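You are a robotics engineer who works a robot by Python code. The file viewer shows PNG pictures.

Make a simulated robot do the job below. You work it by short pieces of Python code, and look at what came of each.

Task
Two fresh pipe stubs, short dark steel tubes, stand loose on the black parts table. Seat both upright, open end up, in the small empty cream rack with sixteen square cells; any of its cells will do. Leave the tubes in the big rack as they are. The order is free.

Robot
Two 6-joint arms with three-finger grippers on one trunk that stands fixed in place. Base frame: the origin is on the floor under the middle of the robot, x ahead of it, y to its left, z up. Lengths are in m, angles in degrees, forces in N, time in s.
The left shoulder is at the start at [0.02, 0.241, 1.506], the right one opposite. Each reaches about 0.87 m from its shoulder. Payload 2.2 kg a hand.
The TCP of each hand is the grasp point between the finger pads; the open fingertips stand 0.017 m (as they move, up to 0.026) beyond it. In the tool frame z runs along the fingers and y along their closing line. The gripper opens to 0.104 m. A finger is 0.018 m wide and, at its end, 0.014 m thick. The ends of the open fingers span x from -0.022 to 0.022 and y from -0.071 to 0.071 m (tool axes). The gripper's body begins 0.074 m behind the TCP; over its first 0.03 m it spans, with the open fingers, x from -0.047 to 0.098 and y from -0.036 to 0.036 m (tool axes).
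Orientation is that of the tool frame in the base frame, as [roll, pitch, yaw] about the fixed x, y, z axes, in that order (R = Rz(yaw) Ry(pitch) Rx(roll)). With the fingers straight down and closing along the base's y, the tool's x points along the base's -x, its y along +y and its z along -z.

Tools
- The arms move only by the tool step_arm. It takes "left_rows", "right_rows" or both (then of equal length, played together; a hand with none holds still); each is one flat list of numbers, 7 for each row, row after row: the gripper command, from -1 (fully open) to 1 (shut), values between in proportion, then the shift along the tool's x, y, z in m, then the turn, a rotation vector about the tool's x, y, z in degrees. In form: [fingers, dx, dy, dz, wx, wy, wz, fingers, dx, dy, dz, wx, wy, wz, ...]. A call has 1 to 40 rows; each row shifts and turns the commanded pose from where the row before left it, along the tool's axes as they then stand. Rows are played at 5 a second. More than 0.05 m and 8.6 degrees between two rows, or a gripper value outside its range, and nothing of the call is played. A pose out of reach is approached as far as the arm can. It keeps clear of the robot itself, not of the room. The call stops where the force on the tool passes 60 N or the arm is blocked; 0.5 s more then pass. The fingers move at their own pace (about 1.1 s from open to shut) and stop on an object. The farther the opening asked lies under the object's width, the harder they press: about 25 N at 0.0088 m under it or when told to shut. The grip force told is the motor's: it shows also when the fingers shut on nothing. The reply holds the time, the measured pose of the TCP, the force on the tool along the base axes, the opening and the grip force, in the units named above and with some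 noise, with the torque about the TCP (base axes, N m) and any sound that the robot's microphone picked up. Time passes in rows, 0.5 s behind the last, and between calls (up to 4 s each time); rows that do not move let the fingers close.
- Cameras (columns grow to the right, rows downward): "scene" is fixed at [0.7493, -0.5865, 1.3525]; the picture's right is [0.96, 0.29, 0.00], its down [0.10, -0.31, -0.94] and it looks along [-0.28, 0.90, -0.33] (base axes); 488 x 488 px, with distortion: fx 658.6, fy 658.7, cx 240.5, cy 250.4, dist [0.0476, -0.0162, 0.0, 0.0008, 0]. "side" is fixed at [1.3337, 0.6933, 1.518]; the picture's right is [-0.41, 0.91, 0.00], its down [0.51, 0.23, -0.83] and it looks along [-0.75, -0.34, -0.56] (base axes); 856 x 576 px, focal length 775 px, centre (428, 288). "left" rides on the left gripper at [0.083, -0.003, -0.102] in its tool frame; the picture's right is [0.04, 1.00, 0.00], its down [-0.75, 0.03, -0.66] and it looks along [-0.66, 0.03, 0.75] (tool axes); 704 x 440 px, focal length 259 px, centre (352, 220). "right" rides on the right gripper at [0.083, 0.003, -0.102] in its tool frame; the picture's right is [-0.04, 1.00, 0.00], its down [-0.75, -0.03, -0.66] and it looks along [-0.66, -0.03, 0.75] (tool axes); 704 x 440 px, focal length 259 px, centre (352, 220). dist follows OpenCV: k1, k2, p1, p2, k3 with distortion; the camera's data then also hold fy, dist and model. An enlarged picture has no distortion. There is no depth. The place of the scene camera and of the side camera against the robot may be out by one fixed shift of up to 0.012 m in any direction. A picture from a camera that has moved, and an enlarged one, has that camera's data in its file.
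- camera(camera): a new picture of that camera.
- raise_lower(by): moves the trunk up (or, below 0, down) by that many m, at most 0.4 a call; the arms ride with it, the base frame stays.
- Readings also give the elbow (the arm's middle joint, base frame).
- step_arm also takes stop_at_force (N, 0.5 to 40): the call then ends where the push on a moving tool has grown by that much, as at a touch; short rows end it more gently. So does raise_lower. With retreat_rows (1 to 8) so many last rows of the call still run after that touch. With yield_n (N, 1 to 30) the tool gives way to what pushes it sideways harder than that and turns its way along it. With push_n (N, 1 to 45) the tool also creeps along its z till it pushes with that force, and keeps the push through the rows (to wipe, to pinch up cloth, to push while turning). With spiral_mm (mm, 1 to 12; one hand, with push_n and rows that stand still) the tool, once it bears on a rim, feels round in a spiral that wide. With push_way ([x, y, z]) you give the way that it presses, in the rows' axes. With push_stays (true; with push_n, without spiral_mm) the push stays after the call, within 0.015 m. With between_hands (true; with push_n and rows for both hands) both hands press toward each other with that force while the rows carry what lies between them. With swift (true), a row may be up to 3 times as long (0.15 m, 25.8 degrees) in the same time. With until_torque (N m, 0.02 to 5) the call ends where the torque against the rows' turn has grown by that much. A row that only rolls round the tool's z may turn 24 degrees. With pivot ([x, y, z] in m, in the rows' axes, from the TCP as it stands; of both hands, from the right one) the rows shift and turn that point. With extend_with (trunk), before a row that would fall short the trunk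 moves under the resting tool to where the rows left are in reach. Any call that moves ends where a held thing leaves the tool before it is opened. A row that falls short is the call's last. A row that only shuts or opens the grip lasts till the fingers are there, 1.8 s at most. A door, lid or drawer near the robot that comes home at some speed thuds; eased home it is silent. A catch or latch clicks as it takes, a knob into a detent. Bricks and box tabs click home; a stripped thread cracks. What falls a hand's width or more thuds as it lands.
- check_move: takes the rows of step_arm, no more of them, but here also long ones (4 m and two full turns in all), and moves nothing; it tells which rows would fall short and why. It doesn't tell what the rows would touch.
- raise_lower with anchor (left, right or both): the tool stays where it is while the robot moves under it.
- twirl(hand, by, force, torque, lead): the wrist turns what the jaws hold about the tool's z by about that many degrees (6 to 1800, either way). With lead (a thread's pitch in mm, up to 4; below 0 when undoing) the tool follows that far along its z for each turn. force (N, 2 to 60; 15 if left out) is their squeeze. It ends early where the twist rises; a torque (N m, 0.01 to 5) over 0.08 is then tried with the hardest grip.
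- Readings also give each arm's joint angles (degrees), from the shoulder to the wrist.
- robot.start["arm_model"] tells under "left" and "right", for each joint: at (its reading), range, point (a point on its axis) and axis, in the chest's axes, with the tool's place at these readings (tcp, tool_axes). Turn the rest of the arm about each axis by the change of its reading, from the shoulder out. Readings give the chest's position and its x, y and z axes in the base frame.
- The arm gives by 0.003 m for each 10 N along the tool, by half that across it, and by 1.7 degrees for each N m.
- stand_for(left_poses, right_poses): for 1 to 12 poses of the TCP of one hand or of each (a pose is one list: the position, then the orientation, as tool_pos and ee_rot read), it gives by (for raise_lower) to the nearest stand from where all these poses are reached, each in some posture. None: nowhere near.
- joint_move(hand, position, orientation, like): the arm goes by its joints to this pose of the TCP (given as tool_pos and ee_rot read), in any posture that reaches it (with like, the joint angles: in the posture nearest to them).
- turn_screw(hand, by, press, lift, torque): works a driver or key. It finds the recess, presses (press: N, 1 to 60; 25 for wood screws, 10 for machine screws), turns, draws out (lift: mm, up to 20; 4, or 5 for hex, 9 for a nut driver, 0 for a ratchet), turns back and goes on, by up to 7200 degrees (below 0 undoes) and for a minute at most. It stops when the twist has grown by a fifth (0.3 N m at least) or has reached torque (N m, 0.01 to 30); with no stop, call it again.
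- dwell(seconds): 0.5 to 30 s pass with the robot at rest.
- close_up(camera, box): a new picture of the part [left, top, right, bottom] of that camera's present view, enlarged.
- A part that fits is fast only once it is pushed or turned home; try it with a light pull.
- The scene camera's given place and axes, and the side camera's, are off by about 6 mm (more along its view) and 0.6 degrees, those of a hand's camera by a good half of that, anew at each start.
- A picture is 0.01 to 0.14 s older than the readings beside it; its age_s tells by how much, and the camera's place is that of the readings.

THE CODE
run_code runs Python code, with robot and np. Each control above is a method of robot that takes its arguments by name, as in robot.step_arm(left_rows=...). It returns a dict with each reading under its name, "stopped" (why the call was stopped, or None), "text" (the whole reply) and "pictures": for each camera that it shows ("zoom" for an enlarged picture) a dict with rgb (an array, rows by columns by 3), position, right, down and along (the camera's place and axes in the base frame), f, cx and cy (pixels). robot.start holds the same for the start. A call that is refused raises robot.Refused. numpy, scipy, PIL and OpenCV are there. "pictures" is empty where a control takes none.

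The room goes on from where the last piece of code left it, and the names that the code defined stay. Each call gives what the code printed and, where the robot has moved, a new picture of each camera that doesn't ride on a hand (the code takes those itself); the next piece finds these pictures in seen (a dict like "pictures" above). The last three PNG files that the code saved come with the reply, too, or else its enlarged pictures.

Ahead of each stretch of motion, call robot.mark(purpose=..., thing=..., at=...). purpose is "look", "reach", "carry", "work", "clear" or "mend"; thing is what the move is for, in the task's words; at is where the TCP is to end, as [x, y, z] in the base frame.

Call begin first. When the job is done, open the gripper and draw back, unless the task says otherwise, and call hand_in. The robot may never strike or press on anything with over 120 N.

Request:
begin()

```text
The code runs in /workdir/runs/start0.
time_s: 0.0
left_tool_pos: [0.3842, 0.4219, 1.131]
left_ee_rot: [-179.9, 0.0, 180.0]
left_ft_force: [-0.1, 0.5, -0.2]
left_wrist_torque: [0.04, 0.02, -0.02]
left_opening: 0.104
left_grip_force: 0.0
left_joint angles: [7.2, 41.1, 0.0, 108.0, 44.1, -110.4, 12.5]
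left_elbow: [0.0825, 0.4677, 1.2533]
right_tool_pos: [0.5146, -0.2412, 1.1164]
right_ee_rot: [179.9, 0.0, 180.0]
right_ft_force: [0.2, -0.9, 0.7]
right_wrist_torque: [-0.01, 0.0, -0.02]
right_opening: 0.104
right_grip_force: 0.0
right_joint angles: [29.4, 0.0, 0.0, 85.7, 0.0, -115.2, 0.0]
right_elbow: [0.2169, -0.2408, 1.2225]
trunk travel left (down, up): [-0.698, 0.044]
chest position: [-0.0002, -0.0, 1.506]
chest axes: [[1.0, 0.0, -0.0008], [0.0, 1.0, -0.0001], [0.0008, 0.0001, 1.0]]
at 0 s; pictures: scene, side
```

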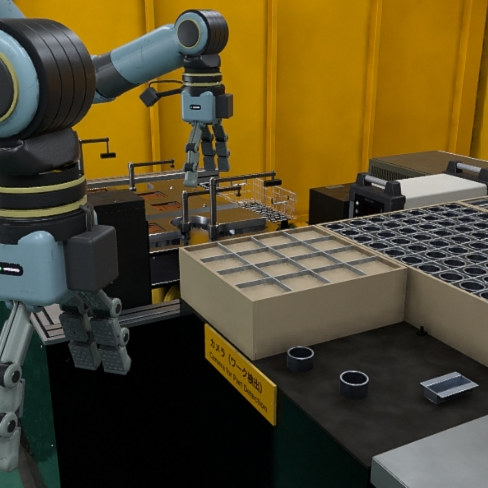

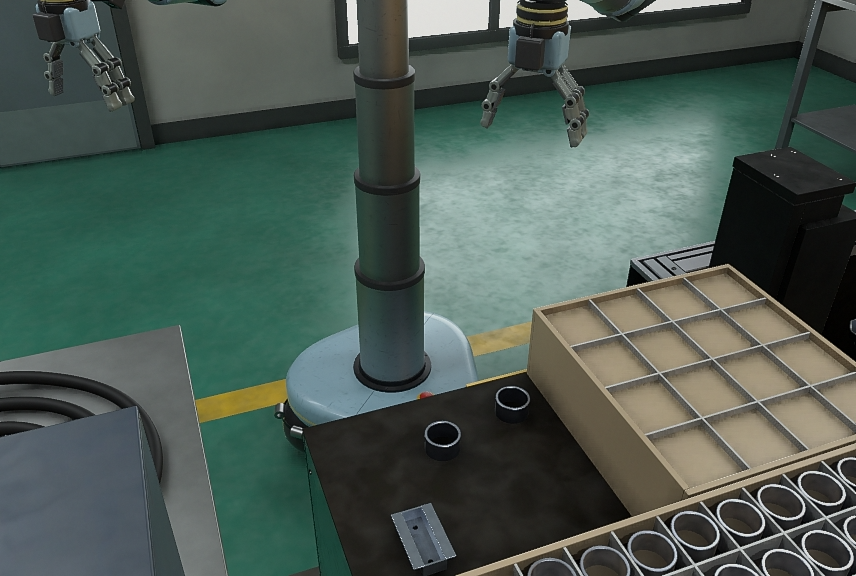

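```python
from PIL import Image
import json
st=robot.start
print(st.keys())
for k,p in st['pictures'].items():
    print(k,{a:(b if a!='rgb' else b.shape) for a,b in p.items()})
print(st['arm_model'])
z1=robot.close_up(camera='side',box=[400,360,560,480])
z2=robot.close_up(camera='scene',box=[270,320,390,420])
z3=robot.close_up(camera='side',box=[510,250,856,520])
for i,z in enumerate([z1,z2,z3]):
    p=z['pictures']['zoom']; print({a:(b if a!='rgb' else b.shape) for a,b in p.items()})
    Image.fromarray(p['rgb']).save(f'z{i}.png')
```

```text
dict_keys(['stopped', 'text', 'time_s', 'left_tool_pos', 'left_ee_rot', 'left_ft_force', 'left_wrist_torque', 'left_opening', 'left_grip_force', 'left_joint angles', 'left_elbow', 'right_tool_pos', 'right_ee_rot', 'right_ft_force', 'right_wrist_torque', 'right_opening', 'right_grip_force', 'right_joint angles', 'right_elbow', 'trunk travel left (down, up)', 'chest position', 'chest axes', 'pictures', 'arm_model'])
scene {'position': array([ 0.7493, -0.5865,  1.3525]), 'right': array([0.9557, 0.2944, 0.    ]), 'down': array([ 0.0965, -0.3132, -0.9448]), 'along': array([-0.2782,  0.9029, -0.3277]), 'f': 658.6, 'cx': 240.5, 'cy': 250.4, 'fy': 658.7, 'dist': array([ 0.0476, -0.0162,  0.    ,  0.0008,  0.    ]), 'model': 'radial', 'age_s': 0.031, 'rgb': (488, 488, 3)}
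right {'position': array([ 0.4311, -0.2374,  1.2187]), 'right': array([ 0.0392,  0.9992, -0.0011]), 'down': array([ 0.7546, -0.0289,  0.6555]), 'along': array([ 0.655 , -0.0266, -0.7552]), 'f': 259.2, 'cx': 352.0, 'cy': 220.0, 'age_s': 0.029, 'rgb': (440, 704, 3)}
left {'position': array([0.3009, 0.4191, 1.2339]), 'right': array([-0.0407,  0.9992,  0.001 ]), 'down': array([0.7543, 0.0301, 0.6558]), 'along': array([ 0.6553,  0.0274, -0.7549]), 'f': 259.2, 'cx': 352.0, 'cy': 220.0, 'age_s': 0.032, 'rgb': (440, 704, 3)}
side {'position': array([1.3337, 0.6933, 1.518 ]), 'right': array([-0.4105,  0.9118,  0.    ]), 'down': array([ 0.5128,  0.2309, -0.8268]), 'along': array([-0.754 , -0.3395, -0.5624]), 'f': 774.7, 'cx': 428.0, 'cy': 288.0, 'age_s': 0.032, 'rgb': (576, 856, 3)}
{'left': {'at': [7.17, 41.11, 0.0, 108.01, 44.13, -110.45, 12.53], 'range': [[-66.0, 170.0], [-23.0, 147.0], [0.0, 0.0], [2.0, 144.0], [-164.0, 164.0], [-115.0, 115.0], [-172.0, 172.0]], 'point': [[0.0195, 0.17, 0.0003], [0.0195, 0.241, 0.0003], [0.0292, 0.3087, -0.0767], [0.082, 0.4667, -0.2524], [0.1868, 0.4651, -0.2374], [0.3838, 0.4213, -0.162], [0.3838, 0.4213, -0.217]], 'axis': [[0.0, -1.0, -0.0001], [0.9921, 0.0, 0.1251], [0.0, 0.0, 0.0], [0.0823, -0.7534, -0.6524], [-0.9144, 0.2033, -0.3501], [-0.217, -0.9762, -0.0003], [-0.0009, -0.0001, 1.0]], 'slides': [False, False, False, False, False, False, False], 'tcp': [0.3839, 0.4213, -0.3741], 'tool_axes': [[-1.0, 0.0, -0.0009], [0.0, 1.0, 0.0001], [0.0009, 0.0001, -1.0]]}, 'right': {'at': [29.45, 0.0, 0.0, 85.75, 0.0, -115.16, 0.0], 'range': [[-66.0, 170.0], [-23.0, 147.0], [0.0, 0.0], [2.0, 144.0], [-164.0, 164.0], [-115.0, 115.0], [-172.0, 172.0]], 'point': [[0.0195, -0.1704, 0.0002], [0.0195, -0.2414, 0.0002], [0.0701, -0.2414, -0.0894], [0.2148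, -0.2414, -0.2836], [0.3195, -0.2414, -0.268], [0.5144, -0.2414, -0.1762], [0.5144, -0.2414, -0.2312]], 'axis': [[0.0, -1.0, -0.0001], [-0.8707, 0.0001, -0.4919], [0.0, 0.0, 0.0], [0.0, -1.0, -0.0001], [0.9047, -0.0001, 0.426], [0.0, -1.0, -0.0001], [0.0009, 0.0001, -1.0]], 'slides': [False, False, False, False, False, False, False], 'tcp': [0.5146, -0.2413, -0.3884], 'tool_axes': [[-1.0, 0.0001, -0.0009], [0.0001, 1.0, 0.0001], [0.0009, 0.0001, -1.0]]}}
{'position': array([1.3337, 0.6933, 1.518 ]), 'right': array([-0.4105,  0.9118,  0.    ]), 'down': array([ 0.5128,  0.2309, -0.8268]), 'along': array([-0.754 , -0.3395, -0.5624]), 'f': 3718.3, 'cx': 178.4, 'cy': -345.6, 'age_s': 0.032, 'rgb': (576, 856, 3)}
{'position': array([ 0.7493, -0.5865,  1.3525]), 'right': array([0.9557, 0.2944, 0.    ]), 'down': array([ 0.0965, -0.3132, -0.9448]), 'along': array([-0.2782,  0.9029, -0.3277]), 'f': 2686.2, 'cx': -119.9, 'cy': -242.3, 'age_s': 0.031, 'rgb': (488, 488, 3)}
{'position': array([1.3337, 0.6933, 1.518 ]), 'right': array([-0.4105,  0.9118,  0.    ]), 'down': array([ 0.5128,  0.2309, -0.8268]), 'along': array([-0.754 , -0.3395, -0.5624]), 'f': 1652.6, 'cx': -57.1, 'cy': 81.1, 'age_s': 0.032, 'rgb': (576, 856, 3)}
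at 0 s; pictures: z0.png, z1.png, z2.png
```

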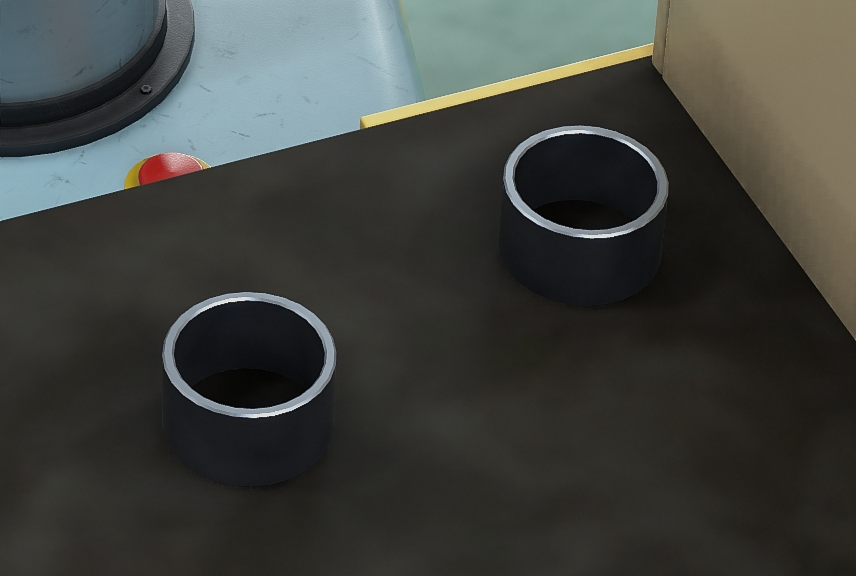

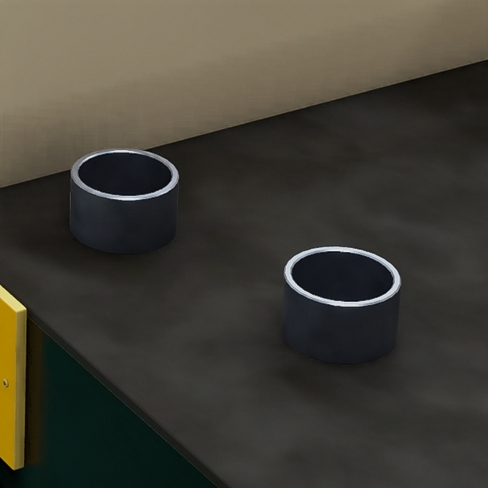

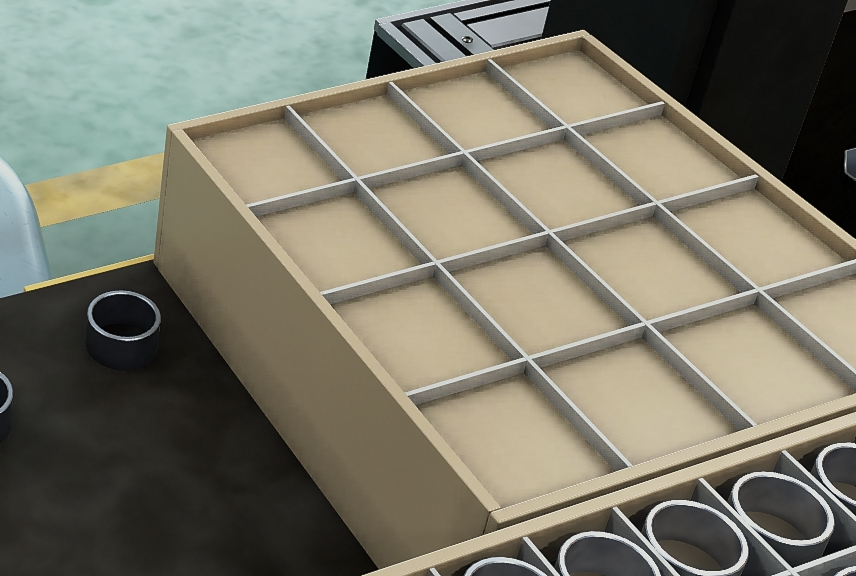

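```python
z4=robot.close_up(camera='scene',box=[170,200,420,380])
p=z4['pictures']['zoom']; print({a:(b if a!='rgb' else b.shape) for a,b in p.items()})
Image.fromarray(p['rgb']).resize((976,976),Image.LANCZOS).save('z4.png')
Image.fromarray(st['pictures']['left']['rgb']).save('l.png')
Image.fromarray(st['pictures']['right']['rgb']).save('r.png')
```

```text
{'position': array([ 0.7493, -0.5865,  1.3525]), 'right': array([0.9557, 0.2944, 0.    ]), 'down': array([ 0.0965, -0.3132, -0.9448]), 'along': array([-0.2782,  0.9029, -0.3277]), 'f': 1289.6, 'cx': 137.9, 'cy': 166.6, 'age_s': 0.031, 'rgb': (488, 488, 3)}
at 0 s; pictures: z4.png, l.png, r.png
```

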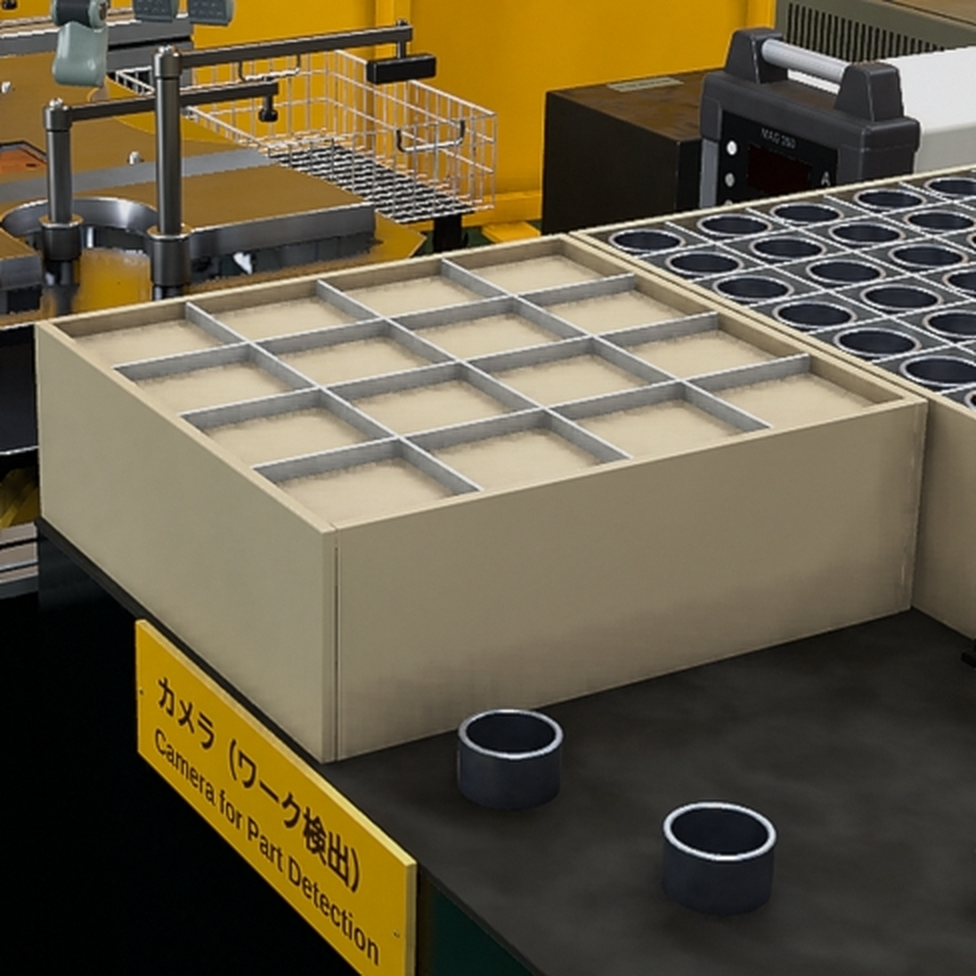

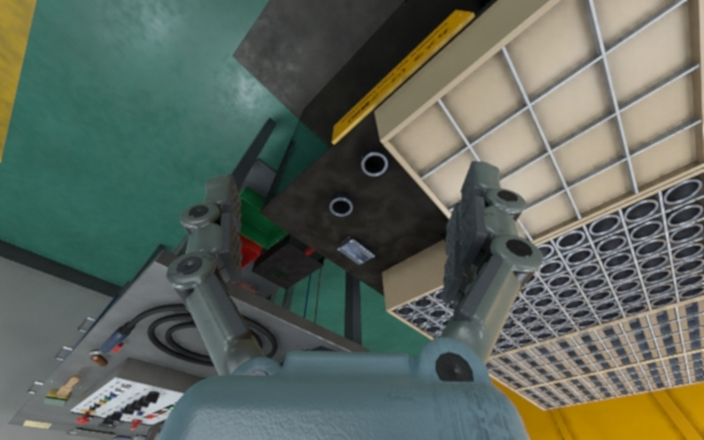

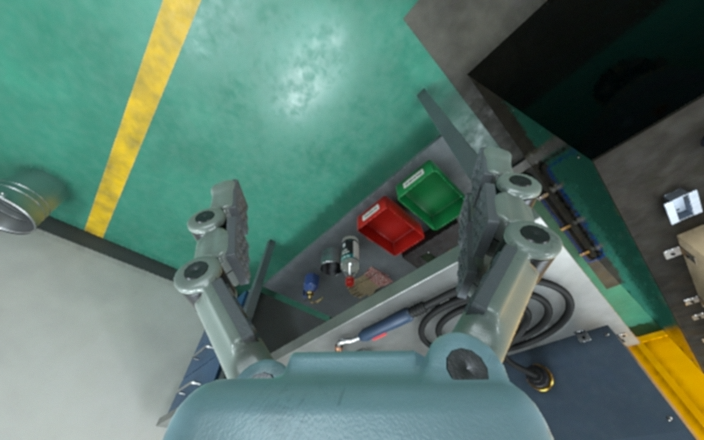

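```python
import cv2
def ray(p,u,v):
    if 'dist' in p:
        K=np.array([[p['f'],0,p['cx']],[0,p['fy'],p['cy']],[0,0,1]])
        x,y=cv2.undistortPoints(np.array([[[u,v]]],float),K,np.array(p['dist']))[0,0]
    else:
        x=(u-p['cx'])/p['f'];y=(v-p['cy'])/p['f']
    d=np.array(p['right'])*x+np.array(p['down'])*y+np.array(p['along'])
    return np.array(p['position']),d/np.linalg.norm(d)
def tri(*rs):
    A=np.zeros((3,3));b=np.zeros(3)
    for o,d in rs:
        M=np.eye(3)-np.outer(d,d);A+=M;b+=M@o
    x=np.linalg.solve(A,b)
    return x,[round(float(np.linalg.norm(np.cross(x-o,d))),4) for o,d in rs]
def onz(p,u,v,z):
    o,d=ray(p,u,v);return o+d*(z-o[2])/d[2]
def proj(p,X):
    d=np.array(X)-p['position']
    x=d@p['right']/(d@p['along']);y=d@p['down']/(d@p['along'])
    return np.array([p['cx']+p['f']*x,p['cy']+p['f']*y])
Z1,Z2,Z3,Z4=[z['pictures']['zoom'] for z in (z1,z2,z3,z4)]
L0=st['pictures']['left']
np.set_printoptions(precision=4,suppress=True)
for n,a,b,c in [('A',(586,181),(124.5,174),(374.5,164)),('B',(249.5,354.5),(342.5,275.5),(341,207))]:
    print(n,tri(ray(Z1,*a),ray(Z2,*b)),tri(ray(Z1,*a),ray(Z2,*b),ray(L0,*c)))
    X=tri(ray(Z1,*a),ray(Z2,*b))[0]
    print('dia',(165 if n=='A' else 173)/Z1['f']*((X-Z1['position'])@Z1['along']), (110 if n=='A' else 117)/Z2['f']*((X-Z2['position'])@Z2['along']))
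# rack corners top
for n,a,b,c in [('near-robot/stub',(168,125),(327/2,533/2),(381,140)),('near-robot/left',(584,31),(35/2,322/2),None),('far/stub',(491,520),(926/2,399/2),None),('bottom',(155,262),(327/2,762/2),(375,111))]:
    rs=[ray(Z3,*a),ray(Z4,*b)]
    print(n,tri(*rs), tri(*rs,ray(L0,*c)) if c else None)
for n,a,b in [('x11',(357,178),(399/2,437/2)),('x13',(568,126),(250/2,343/2)),('x31',(527,358),(684/2,380/2)),('x33',(758,288),(514/2,296/2)),('x22',(550,231),(463/2,362/2))]:
    print(n,tri(ray(Z3,*a),ray(Z4,*b)))
zl=robot.close_up(camera='left',box=[310,120,440,230])
Image.fromarray(zl['pictures']['zoom']['rgb']).save('zl.png')
```

```text
A (array([0.5407, 0.4691, 0.7814]), [0.0039, 0.0039]) (array([0.5431, 0.4706, 0.7833]), [0.004, 0.0053, 0.0038])
dia 0.048295398531759674 0.04907184604655151
B (array([0.6464, 0.4078, 0.7819]), [0.0041, 0.0041]) (array([0.6492, 0.4085, 0.7847]), [0.0038, 0.0058, 0.0039])
dia 0.047881016994606534 0.048495060106658015
near-robot/stub (array([0.4522, 0.4627, 0.8746]), [0.0028, 0.0028]) (array([0.4544, 0.4647, 0.8759]), [0.0032, 0.0042, 0.0038])
near-robot/left (array([0.2104, 0.7025, 0.873 ]), [0.0042, 0.0042]) None
far/stub (array([0.7066, 0.7146, 0.8758]), [0.0058, 0.0058]) None
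bottom (array([0.4532, 0.4631, 0.756 ]), [0.003, 0.003]) (array([0.4543, 0.4647, 0.7566]), [0.0034, 0.0036, 0.0026])
x11 (array([0.454 , 0.5905, 0.873 ]), [0.0041, 0.0041])
x13 (array([0.3378, 0.7068, 0.8722]), [0.0041, 0.0041])
x31 (array([0.5795, 0.714 , 0.8737]), [0.0045, 0.0045])
x33 (array([0.4618, 0.8295, 0.8728]), [0.0045, 0.0045])
x22 (array([0.4587, 0.7106, 0.8728]), [0.0038, 0.0038])
at 0 s; pictures: zl.png
```

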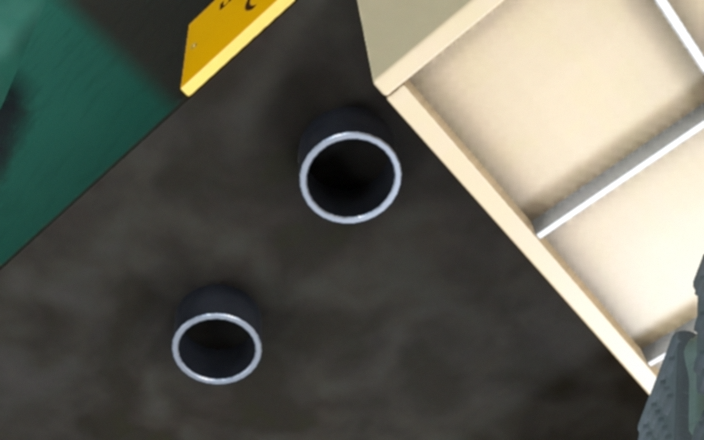

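```python
from scipy.spatial.transform import Rotation as Rot
def Rtool(az,tilt=0):
    # az: heading of tool x in the base; tilt: about tool y
    a=np.radians(az)
    x=np.array([np.cos(a),np.sin(a),0]);z=np.array([0,0,-1.]);y=np.cross(z,x)
    return np.column_stack([x,y,z])@Rot.from_euler('y',tilt,degrees=True).as_matrix()
def eul(R): return Rot.from_matrix(R).as_euler('xyz',degrees=True)
def pose(p,R): return [float(a) for a in list(p)+list(eul(R))]
for n,p in [('A',[0.543,0.470,0.79]),('B',[0.649,0.408,0.79]),('c00',[0.453,0.53,0.90]),('c10',[0.515,0.591,0.90]),('c01',[0.395,0.588,0.90])]:
    for az,t in [(-45,0),(-45,-8),(180,0),(0,0),(15,10),(15,20)]:
        r=robot.stand_for(left_poses=[pose(p,Rtool(az,t))])
        print(n,az,t,Rtool(az,t)[:,2],r['text'].replace('\n',' | '))
z5=robot.close_up(camera='side',box=[530,290,673,386])
Z5=z5['pictures']['zoom'];Image.fromarray(Z5['rgb']).save('z5.png')
z6=robot.close_up(camera='scene',box=[225,245,315,335])
Z6=z6['pictures']['zoom'];Image.fromarray(Z6['rgb']).resize((976,976),Image.LANCZOS).save('z6.png')
z7=robot.close_up(camera='scene',box=[120,55,260,195])
Z7=z7['pictures']['zoom'];Image.fromarray(Z7['rgb']).resize((976,976),Image.LANCZOS).save('z7.png')
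```

```text
A -45 0 [ 0.  0. -1.] by: -0.5
A -45 -8 [-0.0984  0.0984 -0.9903] by: -0.6
A 180 0 [ 0.  0. -1.] by: -0.5
A 0 0 [ 0.  0. -1.] by: -0.5
A 15 10 [ 0.1677  0.0449 -0.9848] by: -0.4
A 15 20 [ 0.3304  0.0885 -0.9397] by: -0.3
B -45 0 [ 0.  0. -1.] by: -0.4
B -45 -8 [-0.0984  0.0984 -0.9903] by: None
B 180 0 [ 0.  0. -1.] by: -0.4
B 0 0 [ 0.  0. -1.] by: -0.4
B 15 10 [ 0.1677  0.0449 -0.9848] by: None
B 15 20 [ 0.3304  0.0885 -0.9397] by: -0.5
c00 -45 0 [ 0.  0. -1.] by: -0.3
c00 -45 -8 [-0.0984  0.0984 -0.9903] by: -0.3
c00 180 0 [ 0.  0. -1.] by: -0.3
c00 0 0 [ 0.  0. -1.] by: -0.3
c00 15 10 [ 0.1677  0.0449 -0.9848] by: -0.2
c00 15 20 [ 0.3304  0.0885 -0.9397] by: -0.2
c10 -45 0 [ 0.  0. -1.] by: -0.5
c10 -45 -8 [-0.0984  0.0984 -0.9903] by: -0.5
c10 180 0 [ 0.  0. -1.] by: -0.5
c10 0 0 [ 0.  0. -1.] by: -0.5
c10 15 10 [ 0.1677  0.0449 -0.9848] by: -0.5
c10 15 20 [ 0.3304  0.0885 -0.9397] by: -0.4
c01 -45 0 [ 0.  0. -1.] by: -0.3
c01 -45 -8 [-0.0984  0.0984 -0.9903] by: -0.3
c01 180 0 [ 0.  0. -1.] by: -0.3
c01 0 0 [ 0.  0. -1.] by: -0.3
c01 15 10 [ 0.1677  0.0449 -0.9848] by: -0.2
c01 15 20 [ 0.3304  0.0885 -0.9397] by: -0.2
at 0 s; pictures: scene, side, z5.png, z6.png, z7.png
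```

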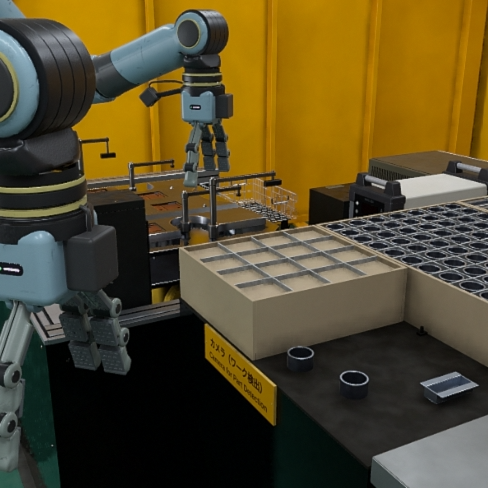

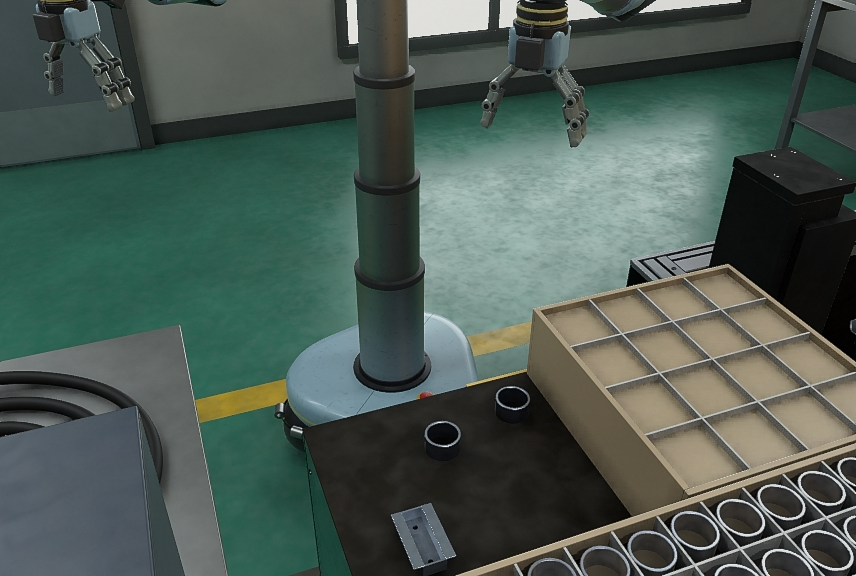

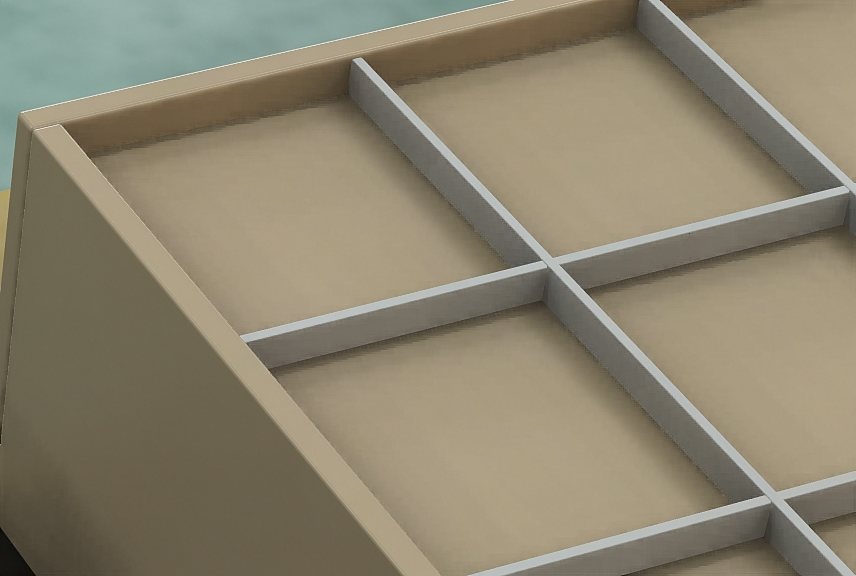

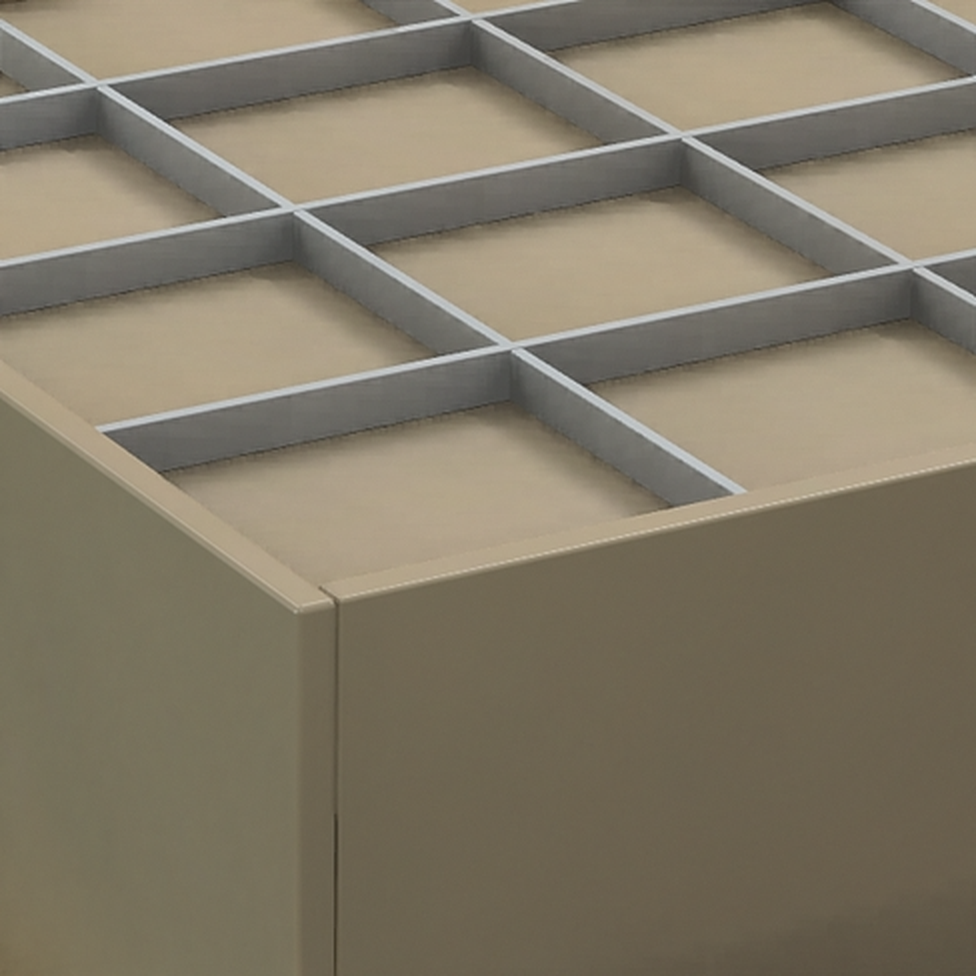

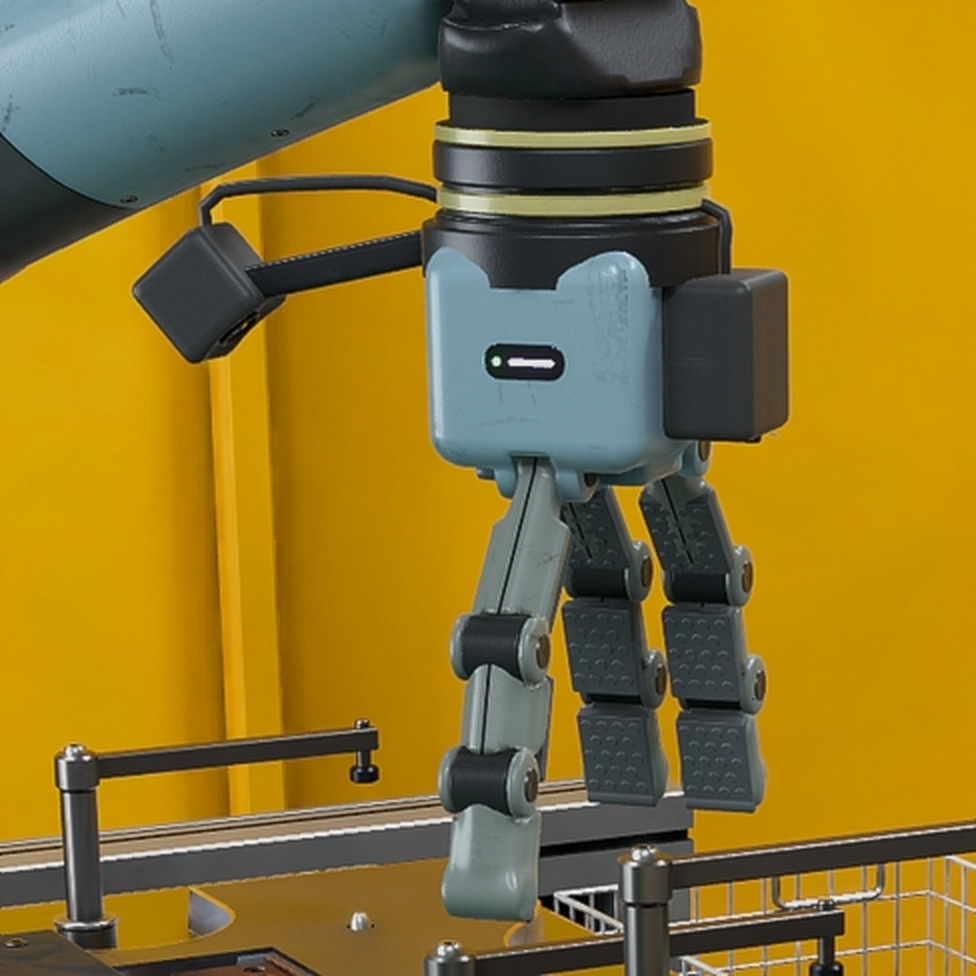

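```python
from scipy.optimize import least_squares
AM=st['arm_model']['left']
q0=np.array(AM['at']);PT=np.array(AM['point']);AX=np.array(AM['axis']);RG=np.array(AM['range'])
def fk(q,allp=False):
    R=np.eye(3);t=np.zeros(3);pts=[]
    for i in range(7):
        pts.append(R@PT[i]+t)
        if i==2: continue
        Ri=Rot.from_rotvec(AX[i]/np.linalg.norm(AX[i])*np.radians(q[i]-q0[i])).as_matrix()
        t=R@(PT[i]-Ri@PT[i])+t;R=R@Ri
    p=R@np.array(AM['tcp'])+t;Rt=R@np.array(AM['tool_axes']).T
    return (p,Rt,np.array(pts)) if allp else (p,Rt)
idx=[0,1,3,4,5,6]
def ik(p,R,h,seed):
    def f(x):
        q=np.zeros(7);q[idx]=x
        pp,RR=fk(q)
        return np.r_[(pp+[0,0,h]-p)*1000,Rot.from_matrix(RR@R.T).as_rotvec()*200]
    s=least_squares(f,np.clip(seed[idx],RG[idx,0]+.01,RG[idx,1]-.01),bounds=(RG[idx,0],RG[idx,1]))
    q=np.zeros(7);q[idx]=s.x
    return q,np.linalg.norm(s.fun)
for e in range(2,60,6):
    q=q0.copy();q[3]=e;pts=fk(q,True)[2];print(e,round(np.linalg.norm(pts[5]-pts[1]),4),end='; ')
print()
for by in (-0.35,-0.4,-0.45,-0.5):
    print('by',by)
    for n,p,az,t in [('A',[0.543,0.470,0.792],-45,0),('Aup',[0.543,0.470,0.94],-45,0),('B',[0.649,0.408,0.792],-45,0),('Bup',[0.645,0.408,0.85],-45,0),('c00',[0.453,0.53,0.90],-45,0),('c00up',[0.453,0.53,0.95],-45,0),('c10',[0.515,0.591,0.90],-45,0),('c10up',[0.515,0.591,0.95],-45,0)]:
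        q,e=ik(np.array(p),Rtool(az,t),1.506+by,np.array([40,40,0,60,40,-100,130.]))
        print(' ',n,q.round(0),round(e,1),'elbow',fk(q,True)[2][3]+[0,0,1.506+by])
for z in (0.7,0.6,0.3,0): print(z,proj(st['pictures']['right'],[0.515,-0.241,z]),proj(st['pictures']['side'],[0.515,-0.241,z]))
print(tri(ray(st['pictures']['side'],180,326),ray(st['pictures']['scene'],372,458)))
print('black box',tri(ray(st['pictures']['side'],800,195),ray(st['pictures']['scene'],143,200)))
```

```text
2 0.661; 8 0.6627; 14 0.6625; 20 0.6606; 26 0.6568; 32 0.6513; 38 0.6439; 44 0.6349; 50 0.624; 56 0.6115; 
by -0.35
  A [  40.   27.    0.   64.   21. -107.  123.] 0.0 elbow [0.2399 0.3958 0.9414]
  Aup [  46.   33.    0.   76.   30. -115.  127.] 39.6 elbow [0.2482 0.4279 0.9789]
  B [ 71.  15.   0.  11.   5. -81. 121.] 4.2 elbow [0.3437 0.3271 1.0775]
  Bup [ 67.  15.   0.  29.   6. -97. 122.] 0.0 elbow [0.3362 0.3313 1.055 ]
  c00 [  29.   50.    0.   89.   50. -115.  134.] 10.9 elbow [0.1513 0.505  0.9784]
  c00up [  30.   56.    0.   93.   58. -115.  138.] 24.6 elbow [0.1423 0.5245 1.0038]
  c10 [  50.   40.    0.   57.   27. -113.  113.] 0.0 elbow [0.2404 0.4637 1.0137]
  c10up [  55.   41.    0.   57.   26. -115.  112.] 14.8 elbow [0.2493 0.4671 1.0349]
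by -0.4
  A [  43.   28.    0.   68.   22. -113.  124.] 0.0 elbow [0.2482 0.402  0.9051]
  Aup [  47.   37.    0.   81.   38. -115.  131.] 59.6 elbow [0.2405 0.4474 0.9411]
  B [ 70.  15.   0.  22.   5. -93. 121.] 0.0 elbow [0.3409 0.3296 1.0193]
  Bup [  69.   16.    0.   34.    6. -104.  122.] 0.0 elbow [0.3391 0.3331 1.0163]
  c00 [  30.   56.    0.   93.   58. -115.  138.] 24.6 elbow [0.1423 0.5245 0.9538]
  c00up [  32.   61.    0.   95.   65. -115.  141.] 38.0 elbow [0.1347 0.5402 0.9801]
  c10 [  55.   41.    0.   57.   26. -115.  112.] 14.8 elbow [0.2493 0.4671 0.9849]
  c10up [  76.   37.    0.   33.    9. -115.  102.] 31.3 elbow [0.2935 0.4467 1.0701]
by -0.45
  A [  45.   30.    0.   71.   25. -115.  125.] 17.9 elbow [0.2518 0.4125 0.8683]
  Aup [  48.   41.    0.   85.   45. -115.  135.] 77.7 elbow [0.2338 0.4655 0.9068]
  B [  70.   15.    0.   30.    5. -101.  122.] 0.0 elbow [0.3415 0.3316 0.9738]
  Bup [  73.   16.    0.   35.    5. -109.  122.] 0.0 elbow [0.3444 0.3336 0.9886]
  c00 [  32.   61.    0.   95.   65. -115.  141.] 38.0 elbow [0.1347 0.5402 0.9301]
  c00up [  35.   65.    0.   97.   71. -115.  143.] 52.1 elbow [0.1281 0.5519 0.9551]
  c10 [  76.   37.    0.   33.    9. -115.  102.] 31.3 elbow [0.2935 0.4467 1.0201]
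  c10up [  90.   35.    0.   19.   -0. -115.  100.] 31.7 elbow [0.2998 0.439  1.0872]
by -0.5
  A [  46.   33.    0.   76.   31. -115.  128.] 40.5 elbow [0.2479 0.4287 0.8293]
  Aup [  51.   44.    0.   87.   50. -115.  137.] 94.7 elbow [0.2311 0.4791 0.8749]
  B [  74.   15.    0.   32.    4. -106.  121.] 0.0 elbow [0.3458 0.3323 0.9438]
  Bup [  79.   16.    0.   33.    3. -112.  121.] 0.0 elbow [0.3496 0.3328 0.9704]
  c00 [  35.   65.    0.   97.   71. -115.  143.] 52.1 elbow [0.1281 0.5519 0.9051]
  c00up [  39.   68.    0.   98.   75. -115.  145.] 67.7 elbow [0.1223 0.5602 0.9273]
  c10 [  90.   35.    0.   19.   -0. -115.  100.] 31.7 elbow [0.2998 0.439  1.0372]
  c10up [ 100.   34.    0.   12.   -6. -115.   99.] 25.6 elbow [0.2933 0.4342 1.0863]
0.7 [352.1522  59.5316] [141.4502 310.6449]
0.6 [352.1848  50.2035] [152.5584 353.9173]
0.3 [352.2431  33.5079] [181.2541 465.702 ]
0 [352.2743  24.568 ] [204.5348 556.3927]
(array([0.7088, 0.0484, 0.8916]), [0.0032, 0.0032])
black box (array([0.0902, 0.7801, 0.9536]), [0.0039, 0.0039])
at 0 s; pictures: none, as the robot has not moved
```

```python
last=st
def cur(r=None):
    r=r or last
    return np.array(r['left_tool_pos']),Rot.from_euler('xyz',r['left_ee_rot'],degrees=True).as_matrix()
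def gcmd(o): return float(np.clip(1-o/0.052,-1,1))
def ease(n):
    t=np.arange(1,n+1)/n
    return t*t*(3-2*t)
def mkrows(p0,R0,ps,Rs,gs):
    rows=[];p=p0;R=R0
    for pn,Rn,g in zip(ps,Rs,gs):
        rows+=[g]+list(R.T@(pn-p))+list(Rot.from_matrix(R.T@Rn).as_rotvec(degrees=True))
        p,R=pn,Rn
    return [float(a) for a in rows]
def bez(P,s):
    from math import comb
    P=np.array(P);n=len(P)-1;t=np.linspace(0,1,400)
    C=sum(comb(n,i)*((1-t)**(n-i)*t**i)[:,None]*P[i] for i in range(n+1))
    l=np.r_[0,np.cumsum(np.linalg.norm(np.diff(C,axis=0),axis=1))];l/=l[-1]
    return np.column_stack([np.interp(s,l,C[:,k]) for k in range(3)])
def path(ctrl,R1,n,o0,o1=None):
    p0,R0=cur();s=ease(n);o1=o0 if o1 is None else o1
    ps=bez([p0]+[np.array(c,float) for c in ctrl],s)
    w=Rot.from_matrix(R0.T@R1).as_rotvec()
    Rs=[R0@Rot.from_rotvec(w*a).as_matrix() for a in s]
    return mkrows(p0,R0,ps,Rs,[gcmd(o0+(o1-o0)*a) for a in s]),ps
RG_=Rtool(-45.3)
rows,ps=path([[0.63,0.412,1.131]],RG_,25,0.104,0.08)
print(np.abs(np.array(rows).reshape(-1,7)).max(0))
print(robot.check_move(left_rows=rows)['text'])
p0,R0=cur()
# same poses relative to the chest as later on
for tgt in ([0.649,0.408,0.792+0.41],[0.654,0.408,0.792+0.41],[0.654,0.408,0.792+0.43],[0.543,0.47,0.792+0.27],[0.543,0.47,0.935+0.27],[0.453,0.53,0.935+0.27],[0.515,0.591,0.935+0.27]):
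    r2=rows+mkrows(ps[-1],RG_,[np.array(tgt)],[RG_],[0])
    print(tgt,robot.check_move(left_rows=r2)['text'])
```

```text
[0.9978 0.0109 0.0142 0.     0.0029 0.007  8.0777]
every row is in reach
[0.649, 0.408, 1.202] every row is in reach
[0.654, 0.408, 1.202] every row is in reach
[0.654, 0.408, 1.222] every row is in reach
[0.543, 0.47, 1.062] every row is in reach
[0.543, 0.47, 1.205] every row is in reach
[0.453, 0.53, 1.205] every row is in reach
[0.515, 0.591, 1.205] every row is in reach
at 0 s; pictures: scene, side
```

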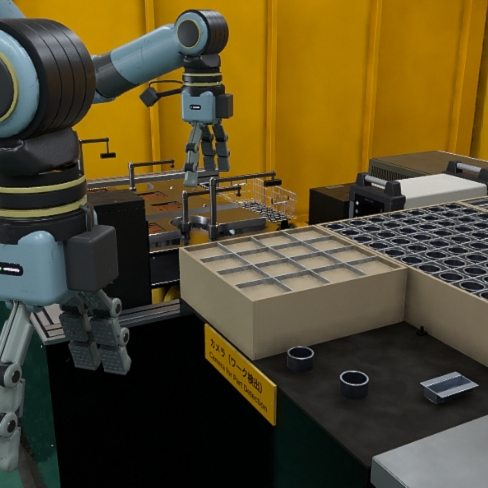

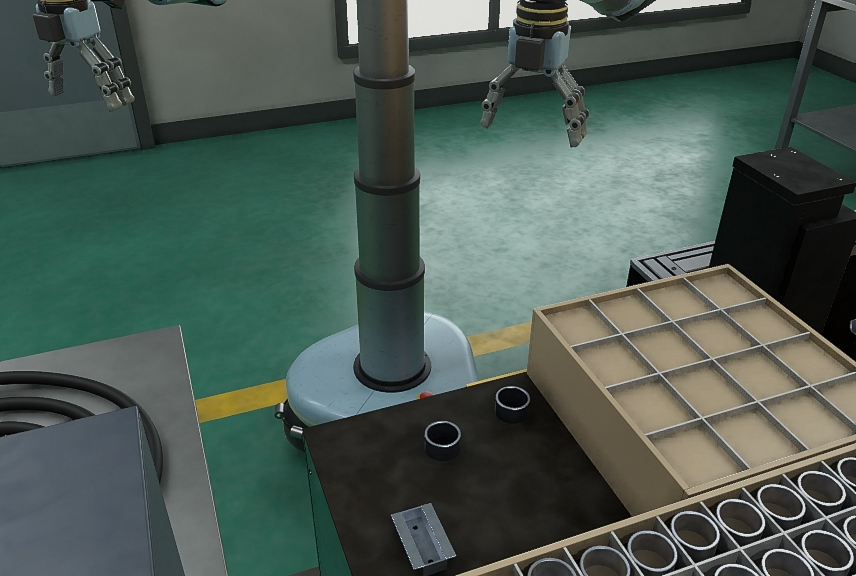

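```python
ZL0=zl['pictures']['zoom']
ZL0r=robot.close_up(camera='left',box=[370,20,690,220])['pictures']['zoom']
robot.mark(purpose='reach',thing='pipe stub (the one farther from the small rack)',at=[0.649,0.408,0.792])
last=robot.step_arm(left_rows=rows);print(last['text'])
r1=last
L1=robot.camera(camera='left')['pictures']['left']
Image.fromarray(L1['rgb']).resize((1408,880),Image.LANCZOS).save('l.png')
```

```text
time_s: 5.8
left_tool_pos: [0.629, 0.4123, 1.1313]
left_ee_rot: [179.9, 0.0, -45.6]
left_ft_force: [0.3, 0.4, -0.8]
left_wrist_torque: [-0.02, 0.01, 0.04]
left_opening: 0.0798
left_grip_force: 0.1
left_joint angles: [60.3, 15.7, 0.0, 29.8, 7.8, -91.1, 120.8]
left_elbow: [0.3205, 0.3362, 1.366]
right_tool_pos: [0.5145, -0.2414, 1.1164]
right_ee_rot: [179.9, 0.0, 180.0]
right_ft_force: [0.5, 0.0, 0.1]
right_wrist_torque: [0.0, 0.04, 0.0]
right_opening: 0.104
right_grip_force: 0.1
right_joint angles: [29.4, 0.0, 0.0, 85.8, 0.0, -115.2, 0.0]
right_elbow: [0.2169, -0.2408, 1.2225]
left joints allow a turn about the tool's z of: [290.0, -50.0]
trunk travel left (down, up): [-0.698, 0.044]
chest position: [-0.0, -0.0001, 1.506]
chest axes: [[1.0, 0.0, -0.001], [0.0, 1.0, -0.0001], [0.001, 0.0001, 1.0]]
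at 6 s; pictures: scene, side, l.png
```

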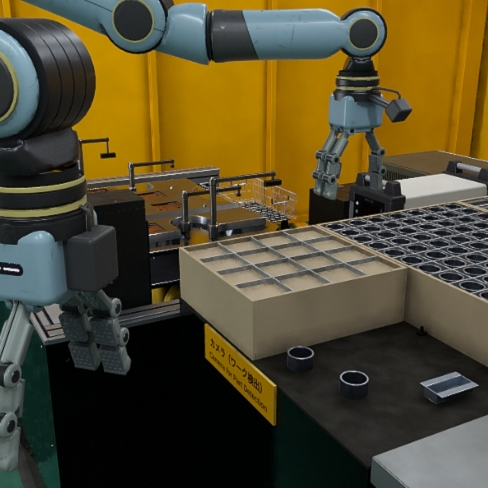

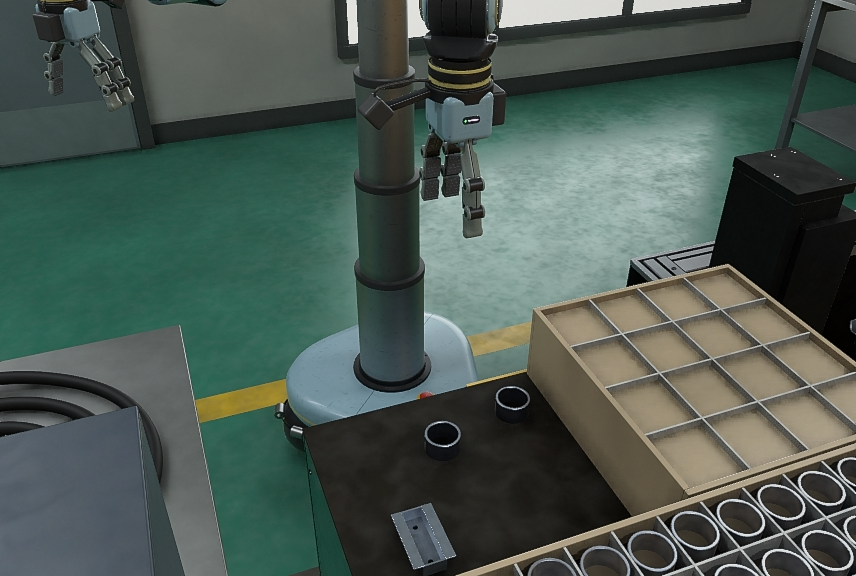

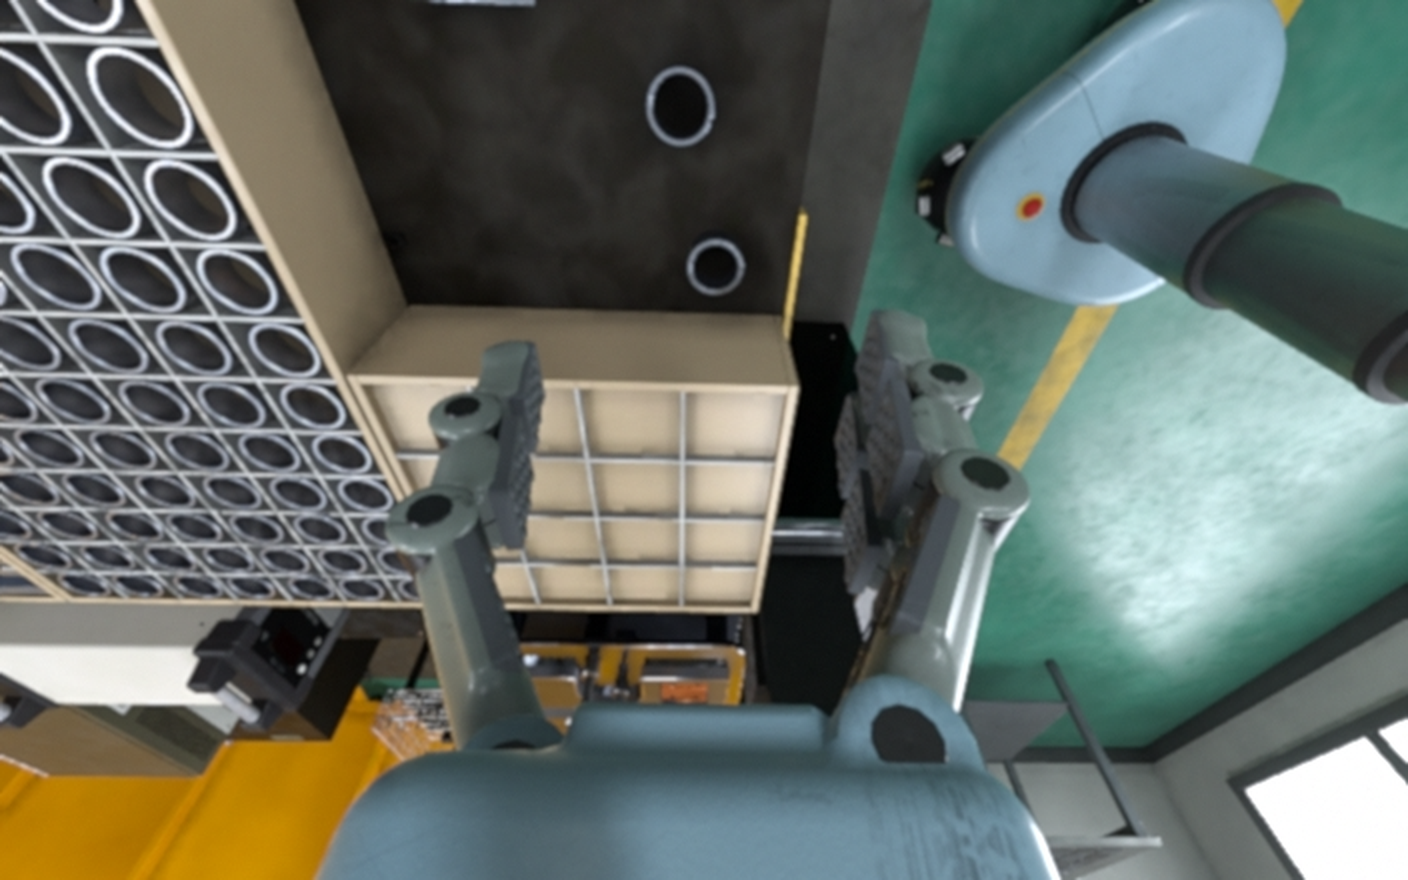

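```python
ZL1=robot.close_up(camera='left',box=[250,20,470,160])['pictures']['zoom']
ZL1r=robot.close_up(camera='left',box=[240,170,430,290])['pictures']['zoom']
last=robot.raise_lower(by=-0.28);print(last['stopped'],last['left_tool_pos'],last['right_tool_pos'],last['right_ft_force'])
if last['stopped'] is None:
    last=robot.raise_lower(by=-0.13,anchor='left');print(last['text'])
r2=last
L2=robot.camera(camera='left')['pictures']['left']
Image.fromarray(L2['rgb']).resize((1408,880),Image.LANCZOS).save('l.png')
Image.fromarray(ZL1r['rgb']).resize((1408,880),Image.LANCZOS).save('l1r.png')
Image.fromarray(ZL0r['rgb']).resize((1408,880),Image.LANCZOS).save('l0r.png')
```

```text
None [0.6294, 0.4125, 0.8525] [0.5109, -0.2419, 0.8198] [-0.1, 0.4, 0.8]
time_s: 12.3
left_tool_pos: [0.6298, 0.4123, 0.852]
left_ee_rot: [179.9, 0.0, -45.1]
left_ft_force: [-0.1, 0.9, -0.9]
left_wrist_torque: [0.0, 0.01, -0.04]
left_opening: 0.0798
left_grip_force: 0.1
left_joint angles: [61.7, 18.4, 0.0, 57.1, 11.3, -113.7, 124.1]
left_elbow: [0.3336, 0.3509, 0.9621]
left hand out of reach, approached as far as the arm can: row 1
right_tool_pos: [0.5049, -0.2413, 0.6928]
right_ee_rot: [-179.9, -3.9, -180.0]
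right_ft_force: [0.1, 0.2, 0.0]
right_wrist_torque: [0.0, 0.01, -0.02]
right_opening: 0.104
right_grip_force: 0.0
right_joint angles: [29.6, -0.1, 0.0, 87.4, -0.2, -114.9, 0.0]
right_elbow: [0.2123, -0.2384, 0.8185]
trunk travel left (down, up): [-0.316, 0.426]
chest position: [0.0278, -0.0006, 1.1246]
chest axes: [[0.9943, 0.0, -0.1063], [0.0, 1.0, -0.0001], [0.1063, 0.0001, 0.9943]]
at 12 s; pictures: scene, side, l.png, l1r.png, l0r.png
```

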